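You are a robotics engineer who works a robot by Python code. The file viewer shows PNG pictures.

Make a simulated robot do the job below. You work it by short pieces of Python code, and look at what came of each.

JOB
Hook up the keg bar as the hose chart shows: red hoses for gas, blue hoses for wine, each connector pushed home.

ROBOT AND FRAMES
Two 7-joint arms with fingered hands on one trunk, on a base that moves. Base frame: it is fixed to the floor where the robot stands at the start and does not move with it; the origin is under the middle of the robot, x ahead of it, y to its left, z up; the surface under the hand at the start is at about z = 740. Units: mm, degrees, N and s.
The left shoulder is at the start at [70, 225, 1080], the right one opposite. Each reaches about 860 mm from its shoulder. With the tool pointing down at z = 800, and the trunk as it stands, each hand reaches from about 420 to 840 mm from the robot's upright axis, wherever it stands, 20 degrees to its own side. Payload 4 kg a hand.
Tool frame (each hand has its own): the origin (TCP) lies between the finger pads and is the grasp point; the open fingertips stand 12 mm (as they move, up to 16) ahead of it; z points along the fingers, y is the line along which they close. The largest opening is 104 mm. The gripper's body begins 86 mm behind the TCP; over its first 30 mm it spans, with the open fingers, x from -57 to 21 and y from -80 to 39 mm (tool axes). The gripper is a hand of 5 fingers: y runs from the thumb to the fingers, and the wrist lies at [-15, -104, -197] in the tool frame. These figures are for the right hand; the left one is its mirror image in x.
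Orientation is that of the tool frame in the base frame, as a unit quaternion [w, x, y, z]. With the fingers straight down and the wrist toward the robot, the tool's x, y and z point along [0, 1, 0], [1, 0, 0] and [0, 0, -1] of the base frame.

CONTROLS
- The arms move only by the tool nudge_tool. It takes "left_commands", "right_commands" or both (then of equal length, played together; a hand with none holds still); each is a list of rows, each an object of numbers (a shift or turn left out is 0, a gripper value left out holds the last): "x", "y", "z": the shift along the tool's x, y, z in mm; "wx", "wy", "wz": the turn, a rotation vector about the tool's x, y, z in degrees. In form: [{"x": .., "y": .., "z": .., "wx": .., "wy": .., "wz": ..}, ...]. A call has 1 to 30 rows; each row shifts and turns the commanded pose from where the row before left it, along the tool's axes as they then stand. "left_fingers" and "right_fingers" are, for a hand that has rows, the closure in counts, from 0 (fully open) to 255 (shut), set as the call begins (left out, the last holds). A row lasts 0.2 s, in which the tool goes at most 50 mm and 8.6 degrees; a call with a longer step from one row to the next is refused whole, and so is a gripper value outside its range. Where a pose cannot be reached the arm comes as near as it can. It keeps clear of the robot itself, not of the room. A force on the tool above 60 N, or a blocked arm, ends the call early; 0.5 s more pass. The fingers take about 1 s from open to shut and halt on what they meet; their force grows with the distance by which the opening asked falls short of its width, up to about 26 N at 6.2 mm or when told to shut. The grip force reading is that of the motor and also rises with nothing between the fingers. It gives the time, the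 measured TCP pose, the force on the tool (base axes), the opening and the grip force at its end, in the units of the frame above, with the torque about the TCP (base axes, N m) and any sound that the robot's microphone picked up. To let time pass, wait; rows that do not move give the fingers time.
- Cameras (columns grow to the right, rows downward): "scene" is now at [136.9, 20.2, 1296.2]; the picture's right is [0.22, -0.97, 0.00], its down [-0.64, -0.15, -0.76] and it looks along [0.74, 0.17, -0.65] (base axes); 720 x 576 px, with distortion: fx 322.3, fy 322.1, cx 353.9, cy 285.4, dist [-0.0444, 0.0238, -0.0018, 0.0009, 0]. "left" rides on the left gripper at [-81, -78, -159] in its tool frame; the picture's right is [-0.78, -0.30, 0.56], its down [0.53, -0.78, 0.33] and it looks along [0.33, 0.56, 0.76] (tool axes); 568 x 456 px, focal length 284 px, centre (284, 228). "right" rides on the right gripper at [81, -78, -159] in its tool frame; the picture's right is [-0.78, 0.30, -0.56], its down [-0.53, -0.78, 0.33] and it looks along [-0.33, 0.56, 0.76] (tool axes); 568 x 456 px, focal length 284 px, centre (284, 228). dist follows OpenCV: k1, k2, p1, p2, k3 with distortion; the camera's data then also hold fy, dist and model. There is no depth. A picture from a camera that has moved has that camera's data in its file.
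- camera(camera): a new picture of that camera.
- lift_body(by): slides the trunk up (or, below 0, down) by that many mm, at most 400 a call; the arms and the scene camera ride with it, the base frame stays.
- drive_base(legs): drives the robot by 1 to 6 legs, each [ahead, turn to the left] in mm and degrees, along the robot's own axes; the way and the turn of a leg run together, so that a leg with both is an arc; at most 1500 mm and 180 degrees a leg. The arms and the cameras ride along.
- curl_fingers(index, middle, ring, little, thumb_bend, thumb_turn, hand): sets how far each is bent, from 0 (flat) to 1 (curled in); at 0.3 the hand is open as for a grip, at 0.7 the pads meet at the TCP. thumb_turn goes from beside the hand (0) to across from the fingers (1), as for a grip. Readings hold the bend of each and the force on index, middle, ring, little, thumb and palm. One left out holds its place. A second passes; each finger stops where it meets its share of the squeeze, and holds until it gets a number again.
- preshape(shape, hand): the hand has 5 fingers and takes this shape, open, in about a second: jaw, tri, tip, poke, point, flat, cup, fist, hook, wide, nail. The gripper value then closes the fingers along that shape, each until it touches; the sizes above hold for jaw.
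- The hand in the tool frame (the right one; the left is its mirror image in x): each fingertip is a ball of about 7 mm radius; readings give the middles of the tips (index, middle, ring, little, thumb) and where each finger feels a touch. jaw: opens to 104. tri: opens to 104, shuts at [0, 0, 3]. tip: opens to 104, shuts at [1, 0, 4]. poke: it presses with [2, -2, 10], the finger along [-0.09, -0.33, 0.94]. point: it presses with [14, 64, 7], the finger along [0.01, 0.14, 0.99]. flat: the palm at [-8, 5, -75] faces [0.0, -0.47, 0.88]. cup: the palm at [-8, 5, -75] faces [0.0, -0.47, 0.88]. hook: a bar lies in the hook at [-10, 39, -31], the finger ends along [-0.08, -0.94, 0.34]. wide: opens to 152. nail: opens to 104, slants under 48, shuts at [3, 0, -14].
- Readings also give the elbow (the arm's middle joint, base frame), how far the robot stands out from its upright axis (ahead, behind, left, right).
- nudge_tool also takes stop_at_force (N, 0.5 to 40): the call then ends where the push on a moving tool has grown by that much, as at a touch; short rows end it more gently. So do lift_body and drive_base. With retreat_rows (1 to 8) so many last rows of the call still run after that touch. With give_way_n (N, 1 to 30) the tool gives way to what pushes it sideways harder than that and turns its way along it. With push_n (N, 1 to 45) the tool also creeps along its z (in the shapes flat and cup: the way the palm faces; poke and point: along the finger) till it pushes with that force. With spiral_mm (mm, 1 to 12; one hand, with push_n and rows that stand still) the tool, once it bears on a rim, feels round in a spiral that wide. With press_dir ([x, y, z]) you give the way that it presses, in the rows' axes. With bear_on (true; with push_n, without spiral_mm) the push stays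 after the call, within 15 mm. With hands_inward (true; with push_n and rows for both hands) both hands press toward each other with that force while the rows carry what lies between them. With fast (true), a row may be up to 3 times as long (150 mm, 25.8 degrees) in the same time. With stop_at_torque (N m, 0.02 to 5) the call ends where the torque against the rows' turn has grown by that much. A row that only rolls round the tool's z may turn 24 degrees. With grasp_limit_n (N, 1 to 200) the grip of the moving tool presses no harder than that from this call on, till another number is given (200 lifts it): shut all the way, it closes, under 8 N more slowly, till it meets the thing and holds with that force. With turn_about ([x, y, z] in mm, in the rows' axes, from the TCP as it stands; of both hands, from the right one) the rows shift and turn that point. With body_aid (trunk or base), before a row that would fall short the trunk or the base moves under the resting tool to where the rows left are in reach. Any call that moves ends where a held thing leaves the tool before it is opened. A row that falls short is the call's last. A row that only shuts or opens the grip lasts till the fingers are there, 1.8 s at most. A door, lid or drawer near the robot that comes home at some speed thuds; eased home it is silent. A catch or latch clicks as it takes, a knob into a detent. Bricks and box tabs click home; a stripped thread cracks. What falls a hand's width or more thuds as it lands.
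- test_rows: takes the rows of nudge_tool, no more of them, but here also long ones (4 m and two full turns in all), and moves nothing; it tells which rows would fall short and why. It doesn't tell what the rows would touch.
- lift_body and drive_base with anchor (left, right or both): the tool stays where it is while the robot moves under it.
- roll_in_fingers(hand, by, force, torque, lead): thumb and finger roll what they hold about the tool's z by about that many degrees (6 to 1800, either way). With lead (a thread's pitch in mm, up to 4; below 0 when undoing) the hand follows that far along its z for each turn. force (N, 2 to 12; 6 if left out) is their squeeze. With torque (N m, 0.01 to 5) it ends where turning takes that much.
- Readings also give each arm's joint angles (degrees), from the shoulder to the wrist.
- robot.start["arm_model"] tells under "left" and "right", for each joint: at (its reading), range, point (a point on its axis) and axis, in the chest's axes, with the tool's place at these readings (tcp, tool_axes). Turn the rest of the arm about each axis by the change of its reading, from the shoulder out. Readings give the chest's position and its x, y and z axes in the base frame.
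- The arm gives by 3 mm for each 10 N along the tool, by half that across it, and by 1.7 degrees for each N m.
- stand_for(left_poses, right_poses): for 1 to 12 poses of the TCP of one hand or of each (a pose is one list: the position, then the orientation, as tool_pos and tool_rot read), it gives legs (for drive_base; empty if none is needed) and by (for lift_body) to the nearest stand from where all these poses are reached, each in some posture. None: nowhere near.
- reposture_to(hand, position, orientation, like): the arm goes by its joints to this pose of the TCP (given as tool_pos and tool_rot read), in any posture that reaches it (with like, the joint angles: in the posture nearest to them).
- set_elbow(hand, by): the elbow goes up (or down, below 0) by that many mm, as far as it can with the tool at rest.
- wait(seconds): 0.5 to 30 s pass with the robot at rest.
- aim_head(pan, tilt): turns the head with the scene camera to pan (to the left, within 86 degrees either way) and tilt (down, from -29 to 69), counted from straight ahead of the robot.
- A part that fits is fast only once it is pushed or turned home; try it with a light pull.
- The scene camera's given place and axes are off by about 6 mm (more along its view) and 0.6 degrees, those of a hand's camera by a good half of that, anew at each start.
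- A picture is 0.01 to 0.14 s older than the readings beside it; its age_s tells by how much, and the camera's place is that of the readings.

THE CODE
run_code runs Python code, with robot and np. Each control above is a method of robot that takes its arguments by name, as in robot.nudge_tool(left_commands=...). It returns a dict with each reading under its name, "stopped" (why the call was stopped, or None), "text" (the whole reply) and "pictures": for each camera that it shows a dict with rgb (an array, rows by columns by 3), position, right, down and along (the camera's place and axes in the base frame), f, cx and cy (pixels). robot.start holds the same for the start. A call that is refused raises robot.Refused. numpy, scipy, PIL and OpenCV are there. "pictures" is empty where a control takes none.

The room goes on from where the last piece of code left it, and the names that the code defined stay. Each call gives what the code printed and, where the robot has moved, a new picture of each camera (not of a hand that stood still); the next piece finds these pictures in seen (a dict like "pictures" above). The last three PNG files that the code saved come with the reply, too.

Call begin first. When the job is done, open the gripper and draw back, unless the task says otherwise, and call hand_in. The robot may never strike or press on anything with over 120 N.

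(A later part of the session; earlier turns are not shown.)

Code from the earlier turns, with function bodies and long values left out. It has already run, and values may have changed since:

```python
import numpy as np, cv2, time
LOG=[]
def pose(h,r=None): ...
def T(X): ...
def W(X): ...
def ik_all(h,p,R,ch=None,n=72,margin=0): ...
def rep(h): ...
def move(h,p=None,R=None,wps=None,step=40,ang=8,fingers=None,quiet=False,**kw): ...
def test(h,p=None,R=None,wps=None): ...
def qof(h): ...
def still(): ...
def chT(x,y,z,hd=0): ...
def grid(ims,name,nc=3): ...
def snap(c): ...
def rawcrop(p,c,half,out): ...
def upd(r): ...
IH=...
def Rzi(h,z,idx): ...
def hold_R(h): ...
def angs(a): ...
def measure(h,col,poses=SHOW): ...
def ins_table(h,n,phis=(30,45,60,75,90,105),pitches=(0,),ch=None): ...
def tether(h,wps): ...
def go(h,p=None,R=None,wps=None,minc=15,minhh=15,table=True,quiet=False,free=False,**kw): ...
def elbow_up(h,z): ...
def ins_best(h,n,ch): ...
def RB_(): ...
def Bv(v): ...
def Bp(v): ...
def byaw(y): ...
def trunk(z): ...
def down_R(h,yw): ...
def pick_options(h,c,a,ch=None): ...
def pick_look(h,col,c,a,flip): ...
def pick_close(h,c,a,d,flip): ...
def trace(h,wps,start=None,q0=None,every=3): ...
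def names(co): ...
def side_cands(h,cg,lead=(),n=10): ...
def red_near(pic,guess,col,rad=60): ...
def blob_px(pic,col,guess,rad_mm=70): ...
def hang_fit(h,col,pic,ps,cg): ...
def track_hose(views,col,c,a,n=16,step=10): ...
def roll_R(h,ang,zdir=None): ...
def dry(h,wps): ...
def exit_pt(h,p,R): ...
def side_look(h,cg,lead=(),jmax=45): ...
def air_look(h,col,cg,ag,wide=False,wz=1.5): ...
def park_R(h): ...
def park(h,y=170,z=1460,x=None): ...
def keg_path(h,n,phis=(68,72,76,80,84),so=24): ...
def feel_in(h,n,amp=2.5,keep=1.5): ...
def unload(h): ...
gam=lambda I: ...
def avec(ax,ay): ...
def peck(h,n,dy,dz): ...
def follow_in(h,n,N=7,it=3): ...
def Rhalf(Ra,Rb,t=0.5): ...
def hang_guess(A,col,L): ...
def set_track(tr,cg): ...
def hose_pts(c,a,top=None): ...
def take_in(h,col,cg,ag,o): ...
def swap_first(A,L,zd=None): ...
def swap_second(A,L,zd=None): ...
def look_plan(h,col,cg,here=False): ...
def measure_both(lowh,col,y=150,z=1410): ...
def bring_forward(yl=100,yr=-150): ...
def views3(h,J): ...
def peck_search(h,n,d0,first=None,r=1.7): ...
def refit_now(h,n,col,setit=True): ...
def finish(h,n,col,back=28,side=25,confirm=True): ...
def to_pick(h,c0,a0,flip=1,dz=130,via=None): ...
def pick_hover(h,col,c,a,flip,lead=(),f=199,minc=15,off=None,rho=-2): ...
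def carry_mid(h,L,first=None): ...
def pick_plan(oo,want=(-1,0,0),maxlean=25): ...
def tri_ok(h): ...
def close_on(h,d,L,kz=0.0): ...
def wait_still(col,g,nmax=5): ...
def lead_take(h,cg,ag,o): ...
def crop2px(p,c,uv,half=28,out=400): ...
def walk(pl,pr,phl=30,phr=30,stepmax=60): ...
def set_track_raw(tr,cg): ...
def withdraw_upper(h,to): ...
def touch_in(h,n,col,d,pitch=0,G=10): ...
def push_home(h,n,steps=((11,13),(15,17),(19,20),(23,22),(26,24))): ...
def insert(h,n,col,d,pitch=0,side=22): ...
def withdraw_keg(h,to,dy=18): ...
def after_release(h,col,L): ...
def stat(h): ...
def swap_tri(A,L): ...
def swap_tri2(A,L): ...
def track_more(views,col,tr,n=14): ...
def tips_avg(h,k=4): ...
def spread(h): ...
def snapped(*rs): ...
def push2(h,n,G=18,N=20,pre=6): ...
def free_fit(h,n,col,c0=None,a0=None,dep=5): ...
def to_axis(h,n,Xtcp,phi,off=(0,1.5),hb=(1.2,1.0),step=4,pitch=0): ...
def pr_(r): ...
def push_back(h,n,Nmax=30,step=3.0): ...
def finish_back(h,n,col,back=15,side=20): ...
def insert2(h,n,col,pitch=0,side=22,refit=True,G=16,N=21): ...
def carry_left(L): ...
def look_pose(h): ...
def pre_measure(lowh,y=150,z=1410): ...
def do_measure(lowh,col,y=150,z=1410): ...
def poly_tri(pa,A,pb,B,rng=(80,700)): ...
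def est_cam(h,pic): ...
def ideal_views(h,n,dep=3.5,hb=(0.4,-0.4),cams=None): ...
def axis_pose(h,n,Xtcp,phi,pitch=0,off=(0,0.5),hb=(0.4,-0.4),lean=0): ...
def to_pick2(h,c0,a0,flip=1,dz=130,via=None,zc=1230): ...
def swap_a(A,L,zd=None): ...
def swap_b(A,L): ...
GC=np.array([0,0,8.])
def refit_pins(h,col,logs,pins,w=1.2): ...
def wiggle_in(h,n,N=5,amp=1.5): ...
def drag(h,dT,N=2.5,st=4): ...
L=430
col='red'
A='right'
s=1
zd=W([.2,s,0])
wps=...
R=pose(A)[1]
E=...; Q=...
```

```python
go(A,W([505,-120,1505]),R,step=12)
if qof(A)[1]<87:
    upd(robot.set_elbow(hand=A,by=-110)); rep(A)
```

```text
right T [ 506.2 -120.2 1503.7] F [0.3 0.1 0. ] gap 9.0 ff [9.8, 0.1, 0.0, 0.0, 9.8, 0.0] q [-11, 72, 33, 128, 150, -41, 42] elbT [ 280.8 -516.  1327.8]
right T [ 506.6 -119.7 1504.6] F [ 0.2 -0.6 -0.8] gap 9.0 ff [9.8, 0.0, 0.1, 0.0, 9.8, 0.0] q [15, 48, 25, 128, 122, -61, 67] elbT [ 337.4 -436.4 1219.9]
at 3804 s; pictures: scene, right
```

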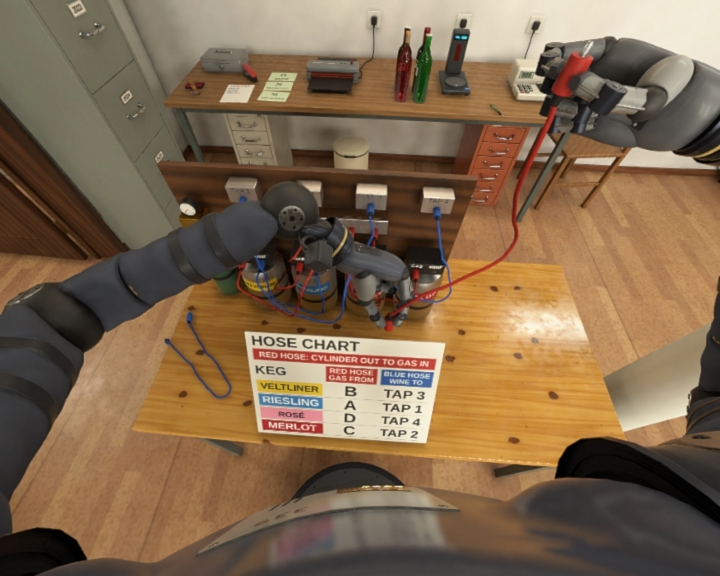

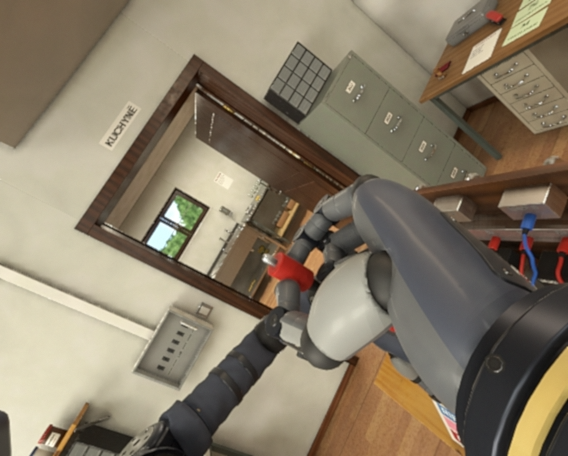

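```python
B='left'; k=1
go(A,wps=[(W([455,-110,1480]),R),(W([440,-170,1400]),roll_R(A,160,W([-.1,s,0])))],step=20,ang=7)
go(B,wps=[(W([510,40*s,1290]),Rzi(B,W([0.1,-s,-.8]),W([-1,0,-.6]))),(W([500,60*s,1420]),hold_R(B))],step=25,ang=7)
elbow_up(A,1300)
go(A,W([500,-140*s,1340]),roll_R(A,90,zd),step=25,ang=7); elbow_up(A,1260); upd(robot.aim_head(pan=-8,tilt=45))
```

```text
right T [ 440.5 -168.9 1399.6] F [ 0.1  0.7 -0.4] gap 9.1 ff [9.2, 0.0, 0.0, 0.0, 9.3, 0.0] q [-13, 15, 55, 143, 118, -72, 36] elbT [ 178.2 -315.  1111.2]
left T [ 500.5   61.4 1421.5] F [-0.1 -0.3 -0.3] gap 7.9 ff [3.5, 3.7, 0.1, 0.0, 6.8, 0.0] q [45, 19, -23, 108, 125, -80, -130] elbT [ 332.4  383.6 1216.3]
right T [ 440.5 -168.8 1399.6] F [ 0.3 -0.7 -0.2] gap 9.4 ff [9.8, 0.1, 0.0, 0.0, 9.7, 0.0] q [-60, 44, 58, 143, 164, -36, -13] elbT [  82.8 -477.7 1300.1]
right T [ 500.2 -142.  1339.4] F [ 0.2 -0.7  0.7] gap 8.9 ff [8.9, 0.0, 0.0, 0.0, 9.1, 0.0] q [-10, 12, 30, 122, 141, -71, -68] elbT [ 197.  -291.6 1100.4]
right T [ 500.2 -142.5 1339.5] F [ 0.2  0.3 -0.9] gap 8.9 ff [9.0, 0.0, 0.0, 0.0, 9.2, 0.0] q [-20, 34, 20, 122, 164, -59, -93] elbT [ 180.3 -408.9 1161.7]
at 3823 s; pictures: scene, right, left
```

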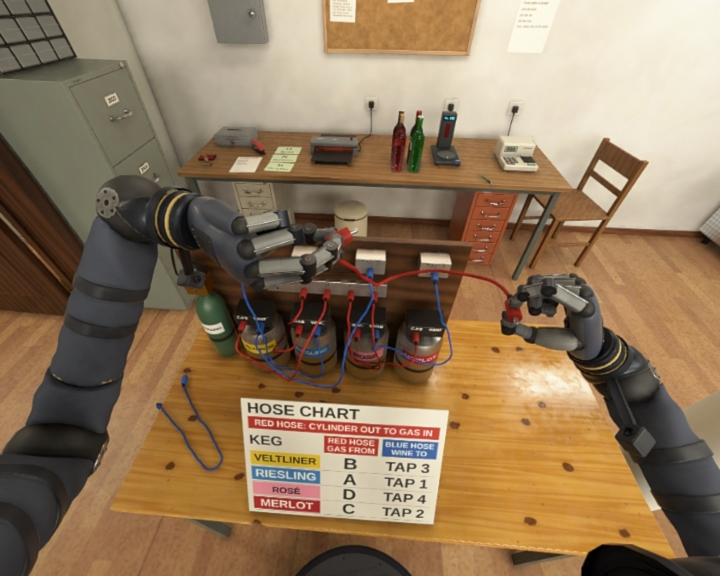

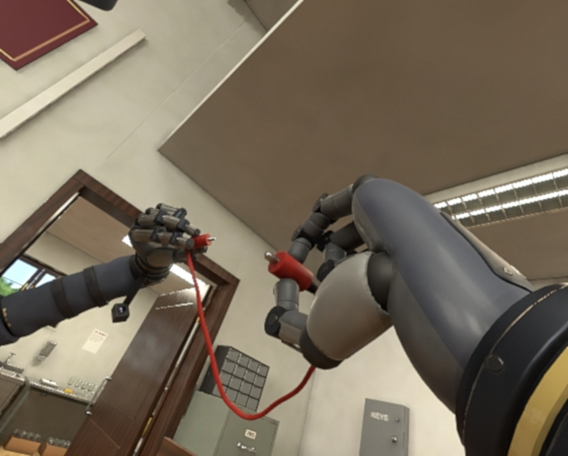

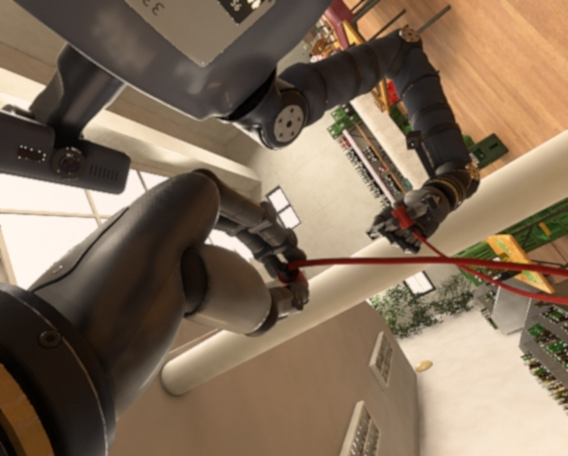

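```python
r=swap_b(A,L); print(r['stopped'])
if not r['stopped']: swap_second(A,L)
```

```text
left T [ 488.4   39.7 1571.1] F [ 0.8 -0.3 -0.5] gap 7.9 ff [3.8, 3.9, 0.0, 0.1, 6.6, 0.1] q [68, 14, -23, 104, 127, -74, -114] elbT [ 406.6  368.8 1318. ]
None
right T [ 489.9    1.6 1200.5] F [-1.3  0.  -0.4] gap 9.2 ff [9.2, 0.1, 0.0, 0.1, 9.1, 0.0] q [-3, 13, 2, 104, 128, -88, -130] elbT [ 231.2 -276.  1099.7]
left T [ 489.6   20.5 1610.6] F [-0.4 -0.1 -0.4] gap 7.9 ff [3.7, 3.9, 0.0, 0.0, 6.7, 0.0] q [75, 12, -26, 100, 128, -71, -112] elbT [ 418.9  362.4 1354.2]
right T [ 472.5  -88.6 1199.7] F [0.2 0.1 0.2] gap 43.2 ff [0.0, 0.0, 0.1, 0.0, 0.0, 0.0] q [-10, 19, 12, 105, 137, -96, -129] elbT [ 206.4 -323.5 1111.9]
at 3849 s; pictures: scene, right, left, s.png
```

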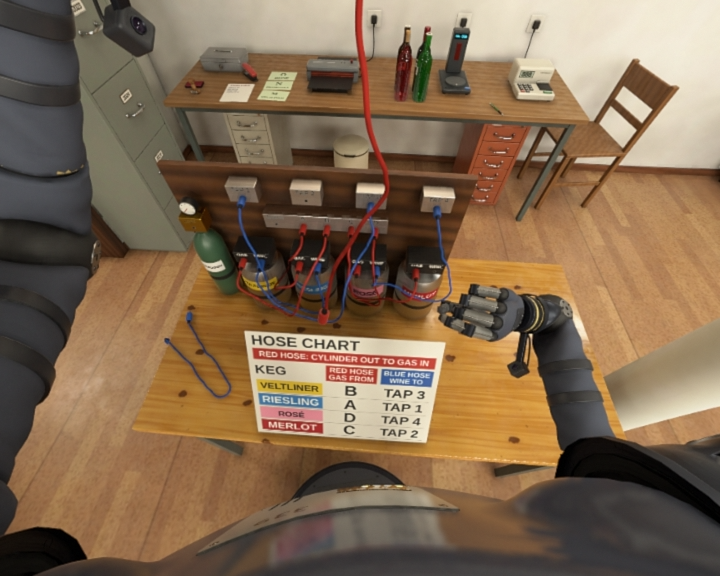

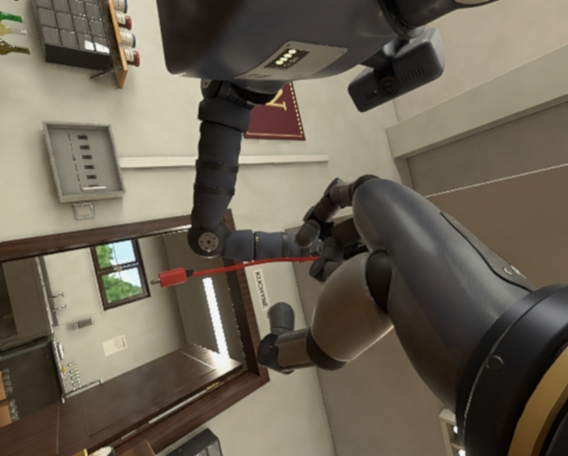

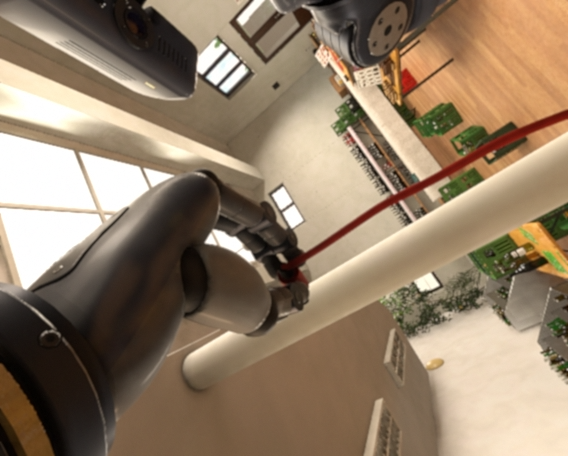

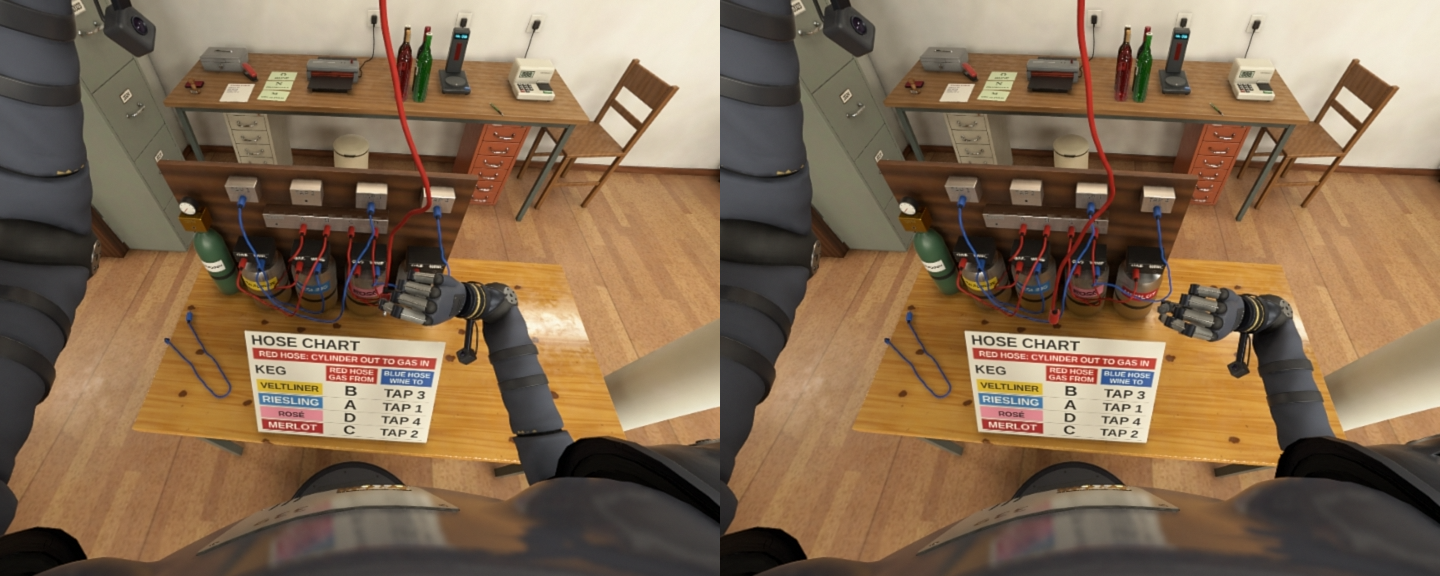

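```python
h='right'
wps=[(W([560,-170,1270]),Rhalf(pose(h)[1],Rzi('right',W([0,.7,-.75]),W([-1,0,0])))),(W([525,-125,1215]),Rzi('right',W([0,.7,-.75]),W([-1,0,0])))]
dry(h,wps); go(h,wps=wps,free=True)
move('left',W([490,-10,1610]),step=4)
GC[2]=9
cg,ag,tr,oo=after_release(h,col,L)
```

```text
right [560, -170, 1270] hand 141 chart#0 arm 172 self 104 hh 333 jump 5 m 20 fail None q [-2, 46, 15, 102, 144, -81, -98]
right [525, -125, 1215] hand 191 chart#24 arm 285 self 176 hh 331 jump 5 m 22 fail None q [-8, 55, 7, 116, 130, -64, -71]
right T [ 525.7 -123.2 1215.9] F [ 0.7  0.2 -0.6] gap 43.2 ff [0.0, 0.0, 0.1, 0.1, 0.0, 0.0] q [-8, 53, 8, 116, 128, -65, -70] elbT [ 263.8 -467.  1226.5]
left T [ 489.9  -11.7 1609.6] F [ 0.3  0.6 -0.7] gap 7.9 ff [3.7, 3.9, 0.1, 0.0, 6.7, 0.1] q [78, 12, -32, 99, 128, -65, -114] elbT [ 421.7  358.2 1368.1]
swing px 27.5
swing px 0.1
right T [ 525.9 -123.3 1215.6] F [-0.5  0.2  0.6] gap 38.6 ff [0.0, 0.0, 0.0, 0.0, 0.0, 0.0] q [-8, 54, 8, 116, 128, -65, -70] elbT [ 266.7 -466.3 1222.3]
hand px [209.4 239.6] scene [([382.0, 309.0], 274), ([381.0, 293.0], 480), ([354.0, 290.0], 212)] guess px [375.  307.4]
tri [ 487.5  -13.  1169.1] [1.3 1.3]
[ 488.8  -12.9 1171.1] [-0.  -0.1 -1. ] {'n': [31, 24], 'rms': 0.05, 'sd': [0.1, 0.1, 0.2, 1.2, 0.5]}
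[[1, 2, 22], [-2, 2, 42], [-4, 3, 62], [-4, 5, 81], [-4, 7, 101], [-5, 10, 121], [-6, 18, 140], [-8, 26, 158], [-9, 34, 176]]
take lean 20 idx [-1.0, -0.1, 0.0] hose clear 3 vis 25 [50, 40, -48, 111, 96, -89, -13]
take lean 20 idx [-0.9, -0.3, 0.1] hose clear 4 vis 21 [65, 40, -68, 104, 110, -85, -28]
take lean 20 idx [-0.8, -0.6, 0.1] hose clear 4 vis 19 [72, 36, -77, 98, 117, -89, -42]
at 3877 s; pictures: scene, right, left, a.png
```

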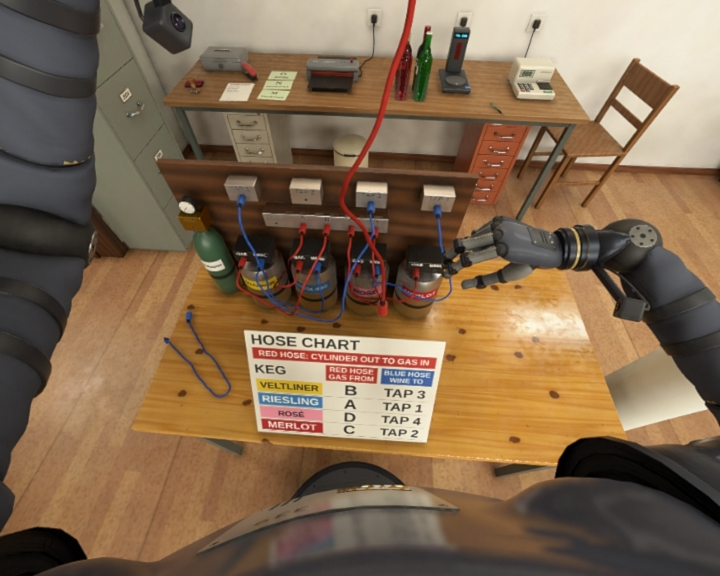

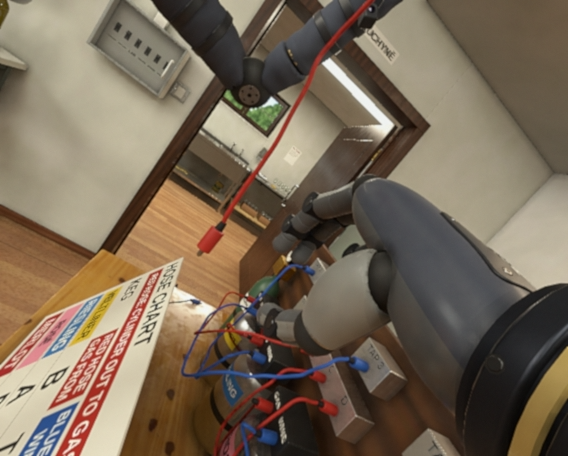

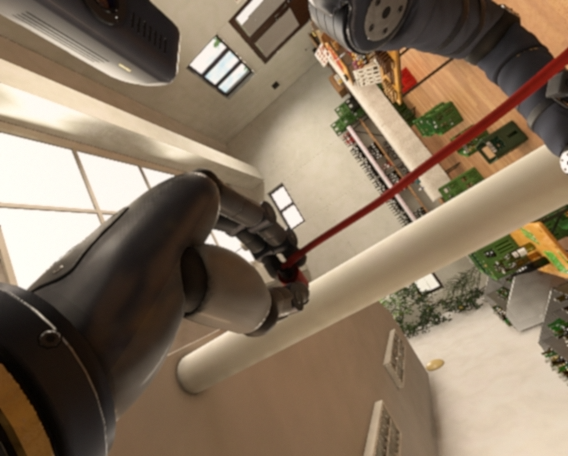

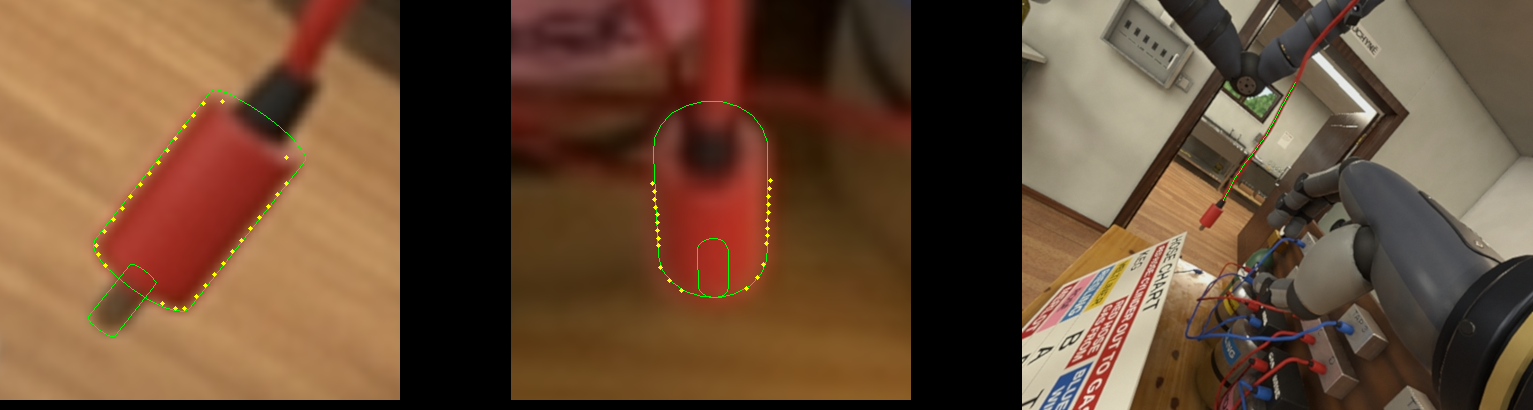

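```python
o=pick_plan(oo); lead_take(h,cg,ag,o); c2,a2,d=take_in(h,col,cg,ag,o)
```

```text
chosen lean 20 idx [-1.  -0.1  0. ] clear 3 [50, 40, -48, 111, 96, -89, -13]
lead clear 91
approach clear 43
conn [ 490.3  -15.2 1171.9] in tool [16.1 -3.4  9.6] ax -20.5 ay 1.5 {'n': [37, 29], 'rms': 0.29, 'sd': [0.1, 0.1, 0.4, 0.7, 0.4]} gap 38.7
[-16.6  -4.5   6.8]
conn [ 489.3  -15.3 1173.4] in tool [-0.3 -0.2  7.7] ax -21.6 ay 3.4 {'n': [37, 31], 'rms': 0.19, 'sd': [0.0, 0.1, 0.4, 0.7, 0.3]} gap 38.7
[-1.2 -0.5  2. ] z side view 1171.1
at 3885 s; pictures: scene, right, a.png
```

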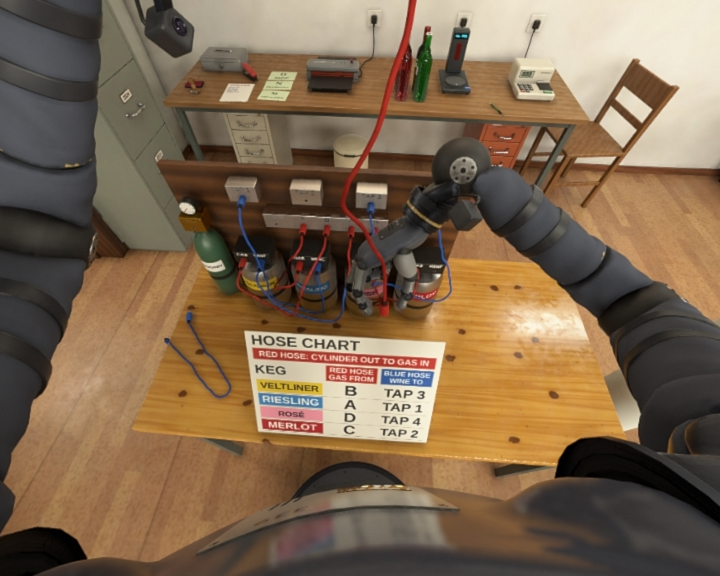

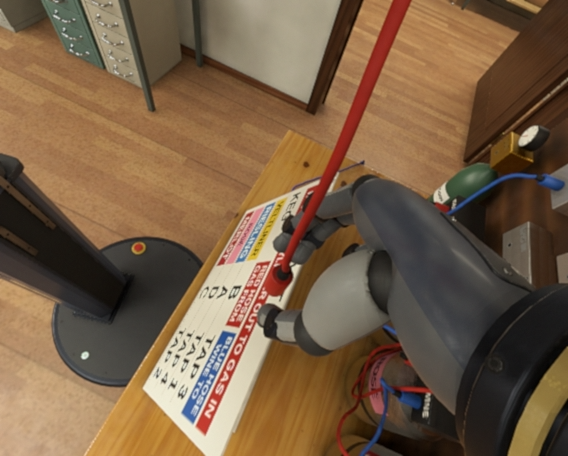

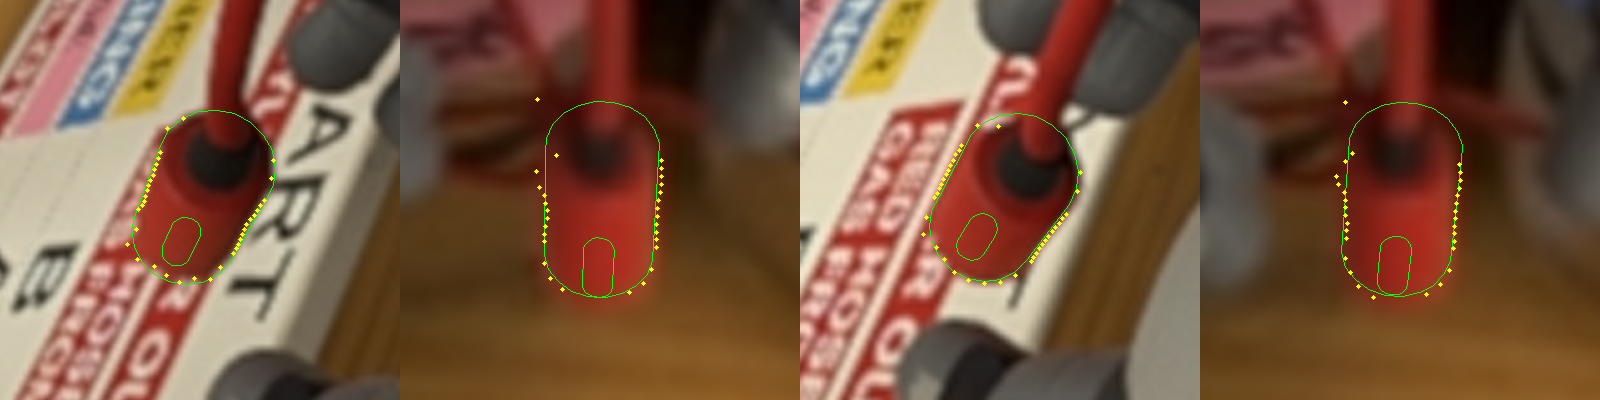

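```python
ok=close_on(h,d,L,0.0); tips_avg(h)
```

```text
closed gap 6.6 [5.2, 4.5, 0.0, 0.0, 7.7, 0.0] [[8.8, 11.3, 4.0], [-8.0, 10.1, 3.7], [-0.9, -11.7, 3.3]]
tri ok True
tips avg [[8.8, 11.3, 4.0], [-8.2, 9.3, 3.6], [-0.9, -11.7, 3.3]]
at 3896 s; pictures: scene, right, a.png
```

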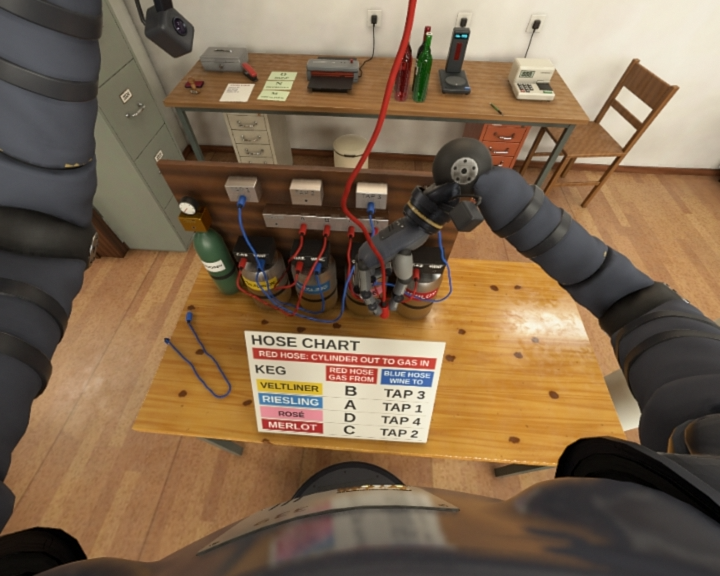

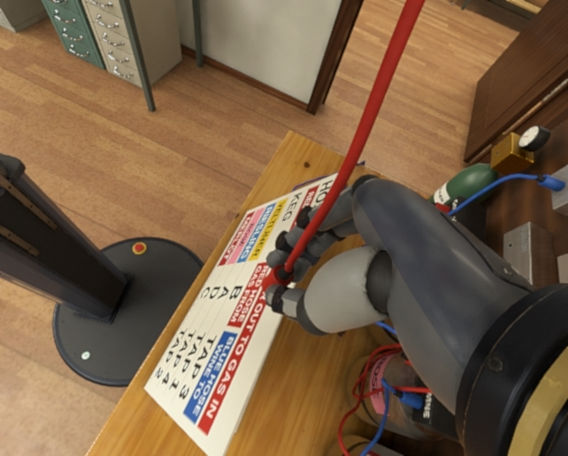

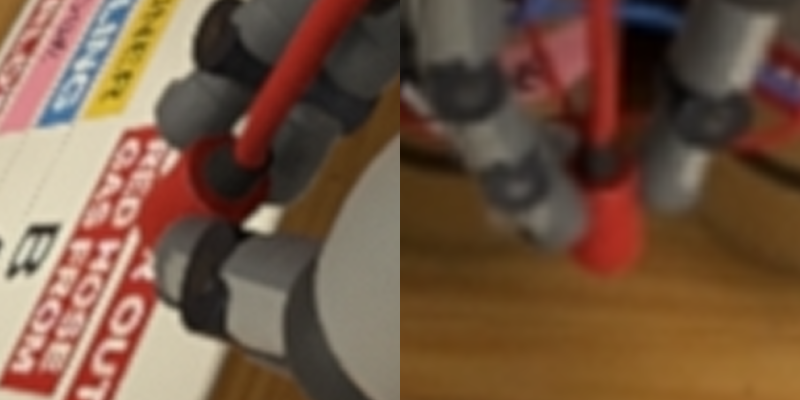

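```python
pre_measure('right'); rep('left'); rep('right')
```

```text
left T [ 559.9  151.  1407.9] F [ 0.4 -0.2  0.2] gap 7.9 ff [3.7, 3.9, 0.0, 0.0, 6.6, 0.0] q [43, 42, -24, 124, 103, -54, -124] elbT [ 253.2  484.9 1252.1]
right T [ 478.6  -39.1 1329.5] F [0.4 1.  0.3] gap 4.9 ff [4.9, 3.7, 0.0, 0.1, 7.5, 0.0] q [11, 43, 0, 124, 130, -64, -46] elbT [ 329.8 -411.1 1189.2]
at 3903 s; pictures: scene, right, left
```

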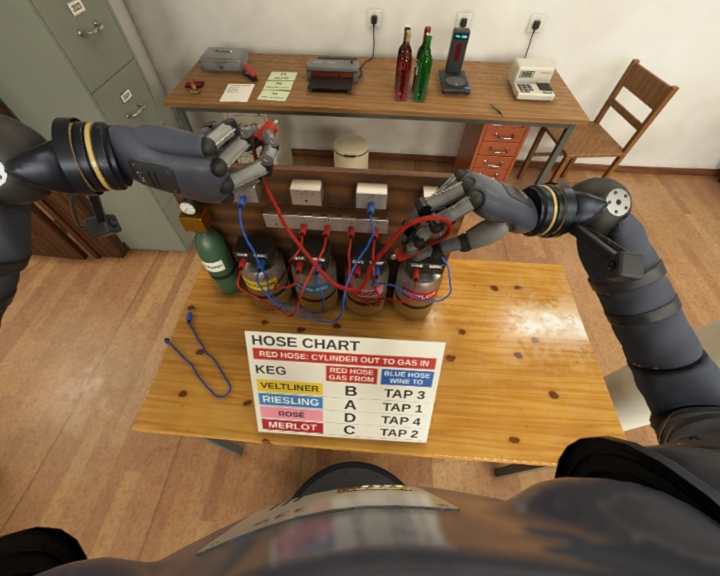

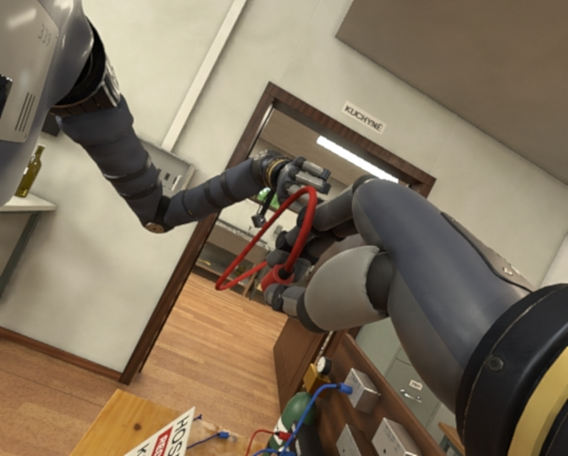

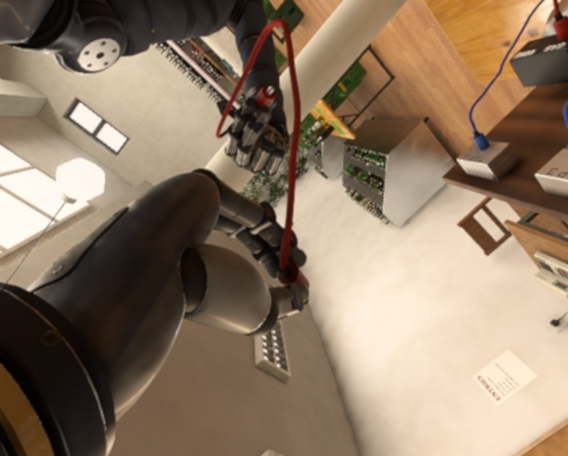

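```python
do_measure('right',col)
for x_ in IH: print(x_,IH[x_][0],angs(IH[x_][1]))
```

```text
right t 3911.7 [ 1.1 -1.3 10.9] ax -10.1 ay 1.9 {'n': [15, 16], 'rms': 0.18, 'sd': [0.1, 0.2, 0.1, 1.1, 1.0]} gap 4.8 [5.1, 3.6, 0.0, 0.0, 7.3, 0.0] [[8.6, 11.6, 3.3], [-8.2, 9.3, 3.6], [-1.0, -10.9, 4.0]]
left t 3927.0 [-0.1  0.5 11.3] ax 17.6 ay -6.9 {'n': [19, 17, 1], 'rms': 0.2, 'sd': [0.1, 0.1, 0.1, 1.1, 1.1]} gap 7.9 [3.6, 3.9, 0.0, 0.1, 6.7, 0.0] [[-8.4, 10.5, 3.6], [9.2, 11.4, 4.1], [0.1, -11.6, 3.3]]
right [ 1.1 -1.3 10.9] ax -10.1 ay 1.9
left [-0.1  0.5 11.3] ax 17.6 ay -6.9
at 3928 s; pictures: scene, right, left, a.png
```

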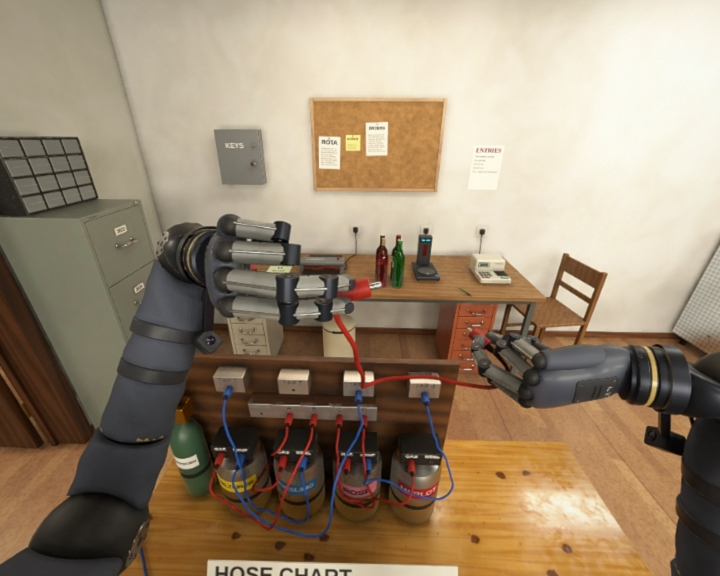

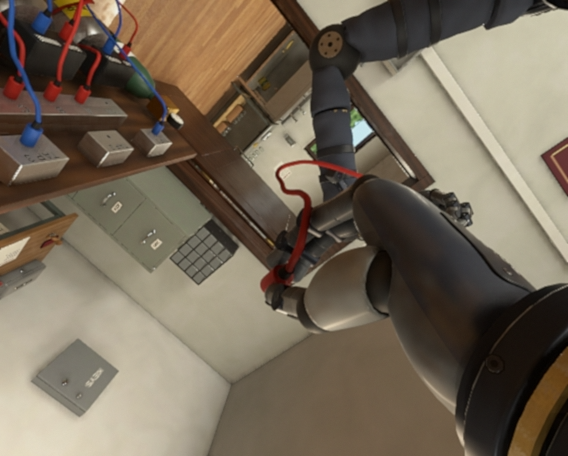

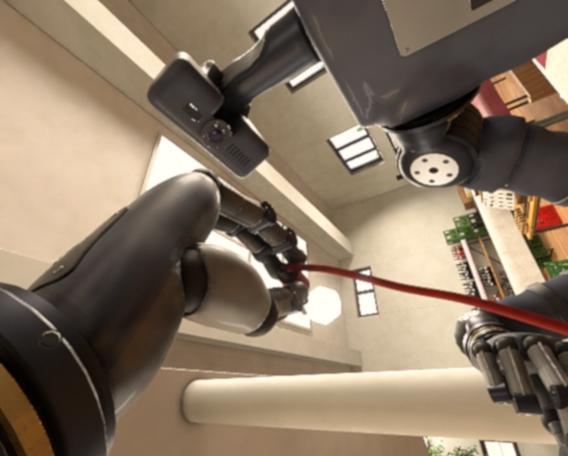

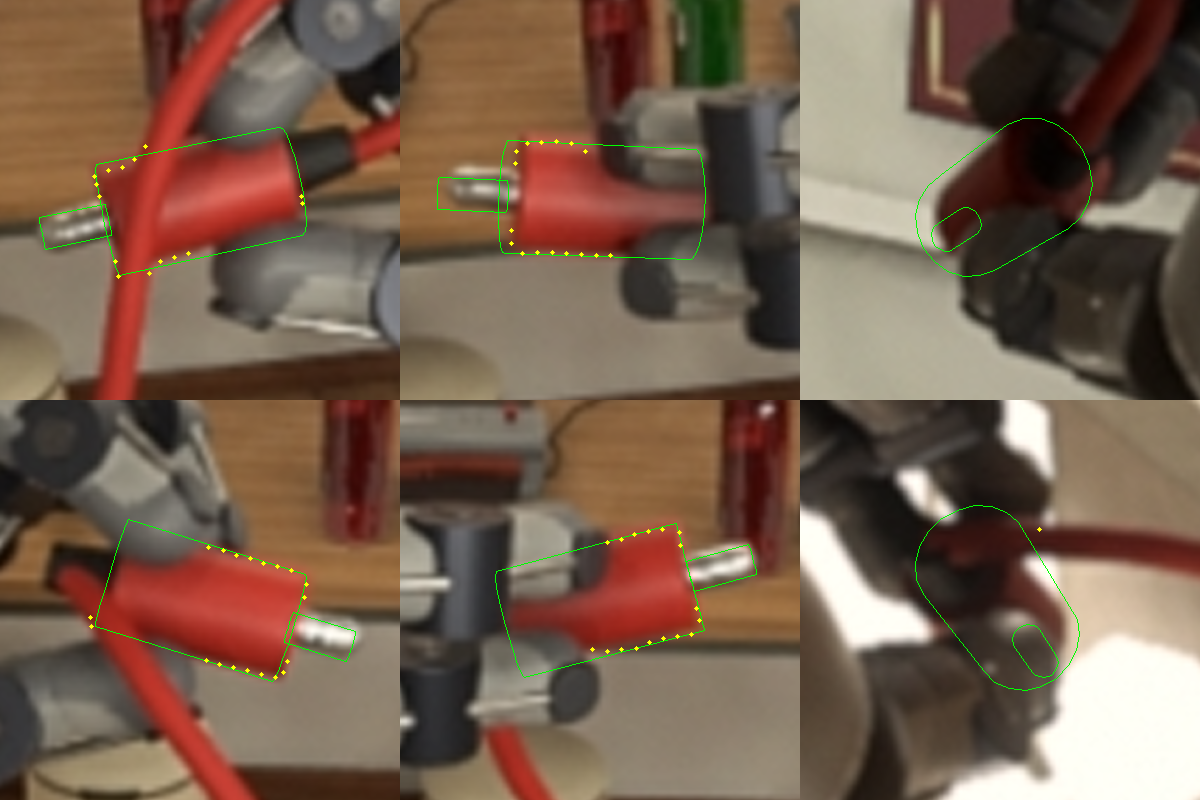

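```python
park('left',90,1450); park('right',90,1440); park('left',150,1410)
ims=measure('right',col); grid(ims,'a.png')
for hd in (12,20):
    ch=chT(99,0,1330,hd)
    ins_table('right','IN',phis=(20,35,50),ch=ch); ins_table('left','OUT',phis=(20,35,50,65),ch=ch)
```

```text
right t 3946.2 [1.2 0.  9.6] ax -4.9 ay -5.5 {'n': [14, 15, 3], 'rms': 0.19, 'sd': [0.1, 0.2, 0.1, 1.0, 0.7]} gap 4.2 [5.0, 3.8, 0.1, 0.0, 7.4, 0.0] [[8.6, 11.6, 3.3], [-8.2, 9.3, 3.6], [-0.2, -10.6, 4.5]]
IN right 20 0 {'manif': 10, 'heads': 20, 'chart': 16, 'plugs': 28} m 25 arm 65 self 84 [53, 2, -74, 67, -13, -35, -32]
IN right 35 0 {'manif': 10, 'heads': 12, 'chart': 30, 'plugs': 34} m 23 arm 95 self 101 [66, 0, -90, 65, 5, -44, -38]
IN right 50 0 {'manif': 10, 'heads': 5, 'plugs': 30} m 18 arm 111 self 95 [67, -5, -88, 60, 15, -53, -57]
OUT left 20 0 {'cyl': 11} m 22 arm 166 self 126 [86, 0, 123, 57, -46, -89, 143]
OUT left 35 0 {'cyl': 11} m 17 arm 163 self 120 [93, -4, 130, 66, -56, -77, 129]
OUT left 50 0 {'cyl': 11} m 24 arm 164 self 188 [60, 50, -68, 73, 88, -37, -147]
OUT left 65 0 {'cyl': 11} m 25 arm 164 self 158 [41, 39, -35, 79, 51, -55, -146]
IN right 20 0 {'manif': 10, 'heads': 20, 'chart': 16, 'plugs': 28} m 35 arm 61 self 102 [51, 13, -71, 77, -14, -41, -31]
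IN right 35 0 {'manif': 10, 'heads': 12, 'chart': 30, 'plugs': 34} m 31 arm 60 self 93 [51, 9, -66, 75, -3, -50, -55]
IN right 50 0 {'manif': 10, 'heads': 5, 'plugs': 30} m 25 arm 61 self 81 [50, 3, -61, 71, 0, -61, -73]
OUT left 20 0 {'cyl': 11} m 19 arm 166 self 120 [85, -4, 128, 44, -52, -81, 147]
OUT left 35 0 {'cyl': 11} m 12 arm 163 self 104 [91, -10, 130, 56, -58, -72, 135]
OUT left 50 0 {'cyl': 11} m 19 arm 164 self 165 [63, 36, -69, 64, 88, -40, -152]
OUT left 65 0 {'cyl': 11} m 26 arm 164 self 153 [56, 33, -55, 70, 58, -49, -145]
at 3946 s; pictures: scene, right, left, a.png
```

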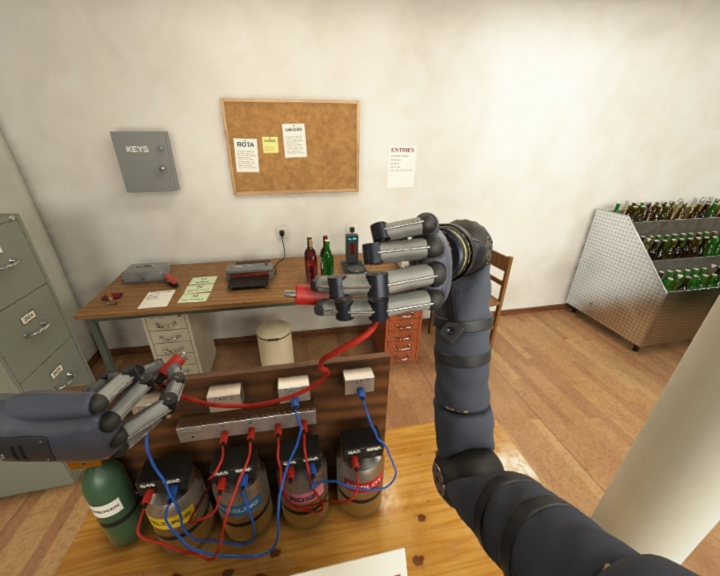

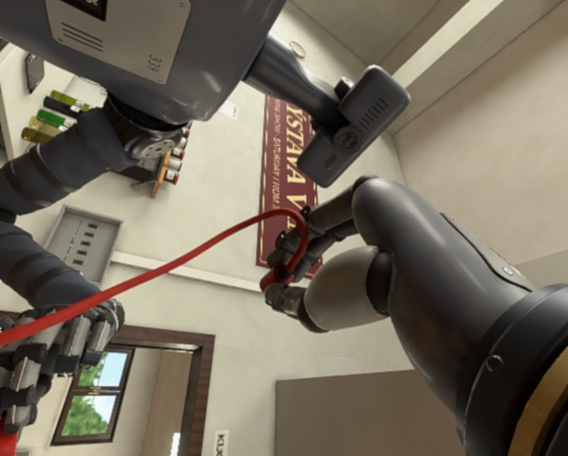

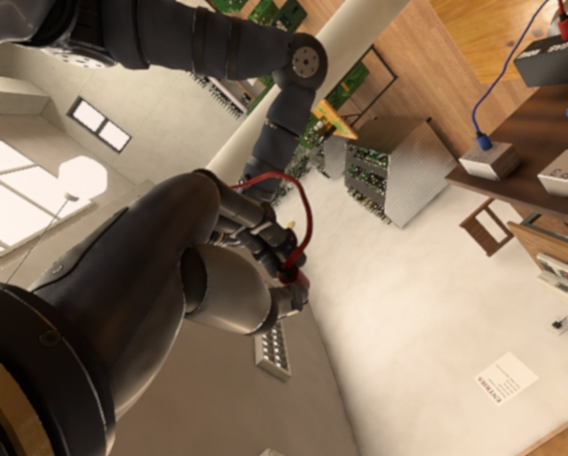

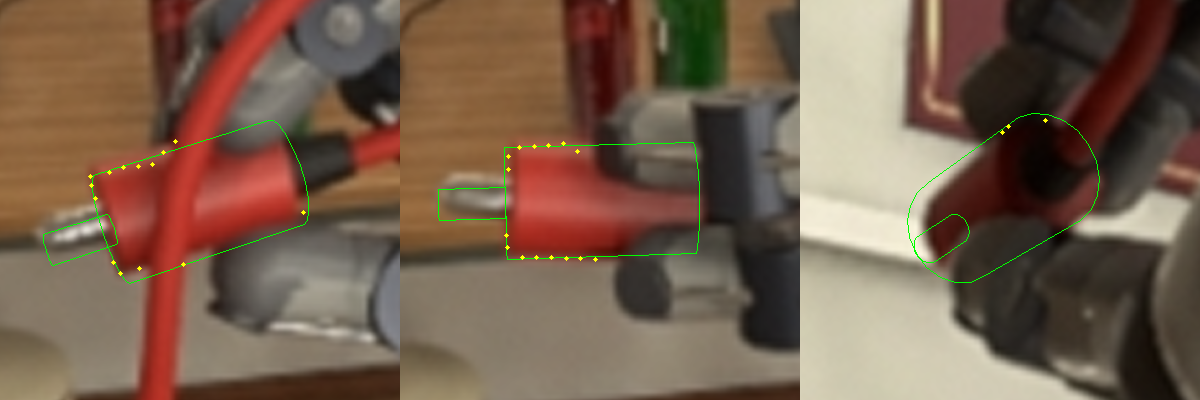

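```python
r=refit_pins('right',col,LOG[-4:],[(36,237),(41,190)])
```

```text
right [1.2 0.5 9.5] ax -6.3 ay -2.3 {'n': [14, 14, 4], 'rms': 0.33, 'sd': [0.1, 0.2, 0.1, 0.8, 0.8]}
at 3946 s; pictures: none, as the robot has not moved
```

```python
grid(r,'b.png')
park('right',90,1450); bring_forward(yl=110,yr=-130)
still(); ps=snap('scene'); grid([gam(rawcrop(ps,W([740,300,1030]),220,900))],'a.png')
```

```text
right T [ 669.9 -130.3 1380. ] F [-0.4 -0.1 -0.7] gap 4.2 ff [5.2, 4.0, 0.2, 0.0, 7.3, 0.0] q [42, 65, -25, 138, 50, -64, -70] elbT [ 388.9 -467.1 1326.8]
left T [ 658.7  110.9 1290.5] F [0.1 0.4 0.4] gap 7.9 ff [3.6, 3.6, 0.1, 0.1, 6.3, 0.1] q [68, 22, -47, 114, 54, -78, -77] elbT [ 386.2  406.8 1225.6]
right T [ 668.8 -129.7 1288. ] F [ 0.5  0.5 -0.1] gap 4.2 ff [5.3, 4.1, 0.0, 0.0, 7.1, 0.0] q [42, 65, -25, 138, 50, -64, -70] elbT [ 386.4 -468.9 1234.7]
at 3959 s; pictures: scene, right, left, b.png, a.png
```

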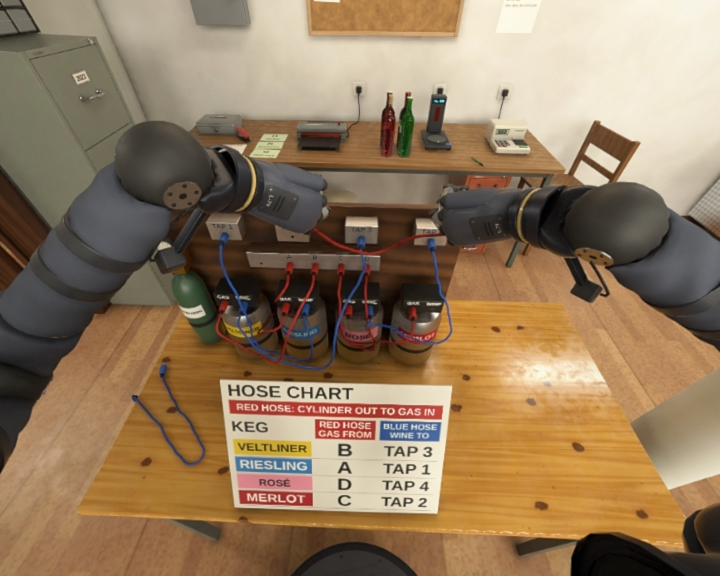

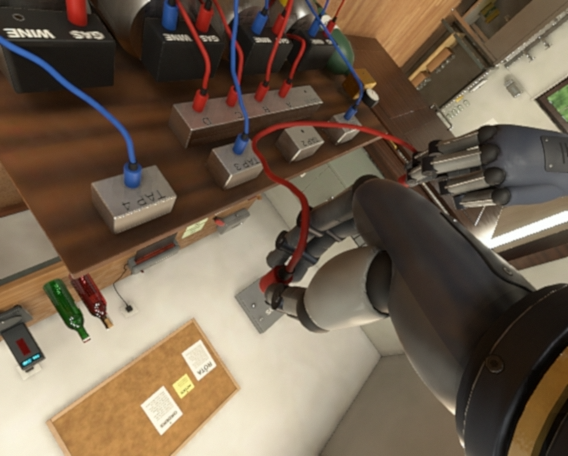

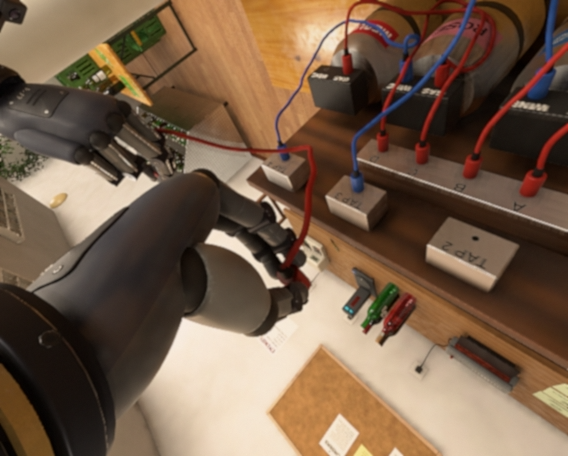

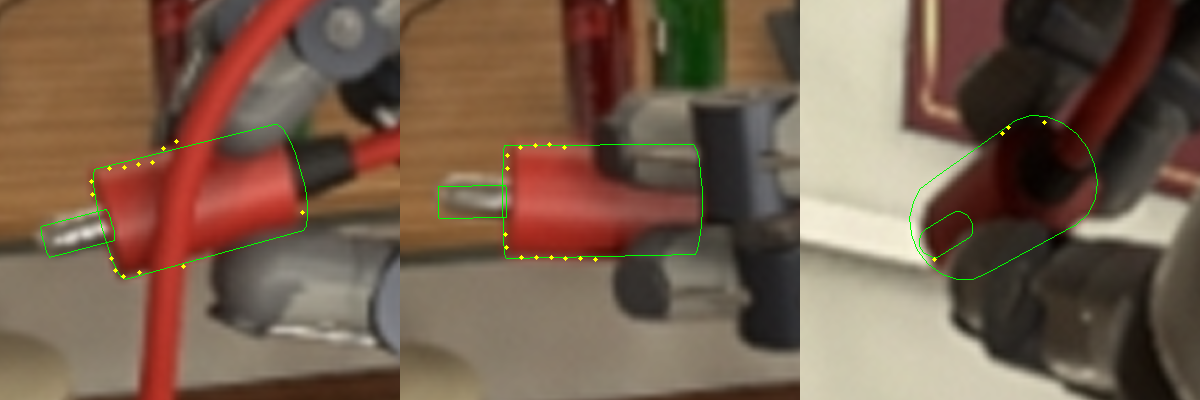

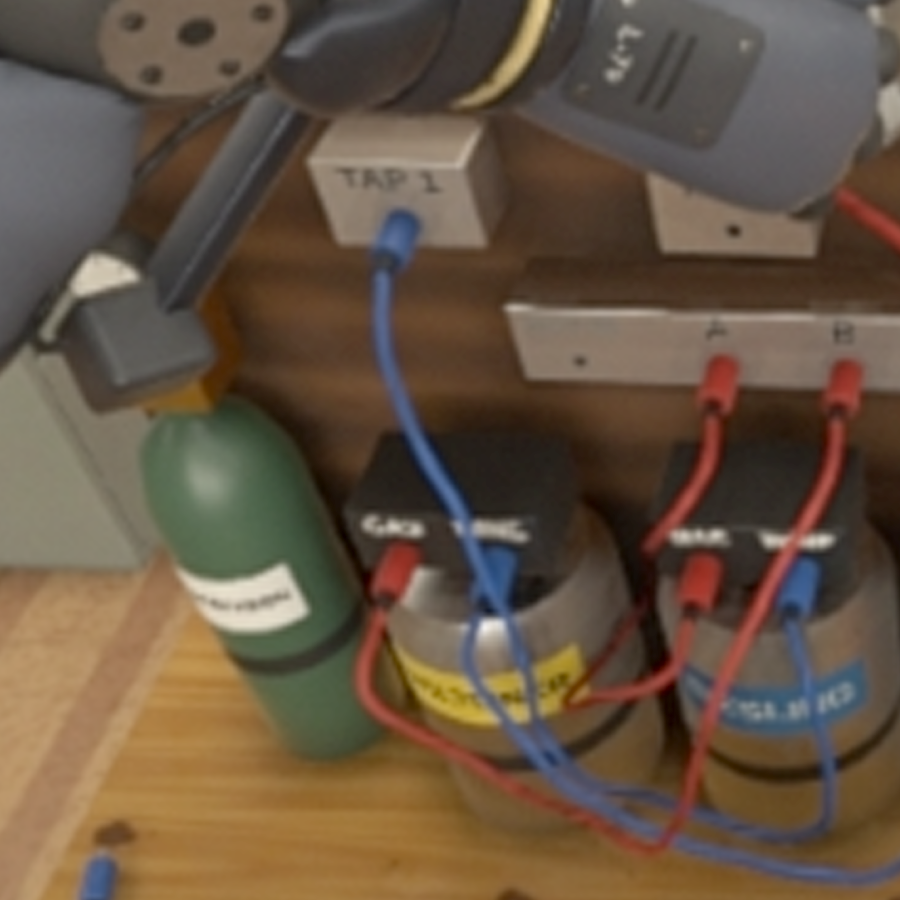

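```python
IH['right']=(np.array([1.0,0.4,9.5]),avec(-9,-2.3)); print(angs(IH['right'][1]))
walk([660,440,1230],[690,205,1210],phl=45,phr=30,stepmax=70); rep('left'); rep('right')
still(); pl=snap('left'); pr=snap('right'); ps=snap('scene')
grid([gam(rawcrop(pl,W([725,300,1020]),130,650)),gam(rawcrop(pr,W([725,300,1020]),130,650))],'a.png')
```

```text
ax -9.0 ay -2.3
left T [ 660.4  440.5 1232. ] F [-0.2  1.2  0.6] gap 7.9 ff [3.6, 3.7, 0.0, 0.1, 6.2, 0.0] q [54, 58, -34, 100, 82, -68, -128] elbT [ 214.9  539.4 1237.3]
right T [ 690.7  205.8 1211.2] F [-0.2 -0.3 -0.5] gap 4.2 ff [5.5, 4.1, 0.0, 0.0, 7.1, 0.0] q [60, 4, -62, 100, 7, -79, -58] elbT [ 504.6 -148.8 1171.7]
at 3974 s; pictures: scene, right, left, a.png
```

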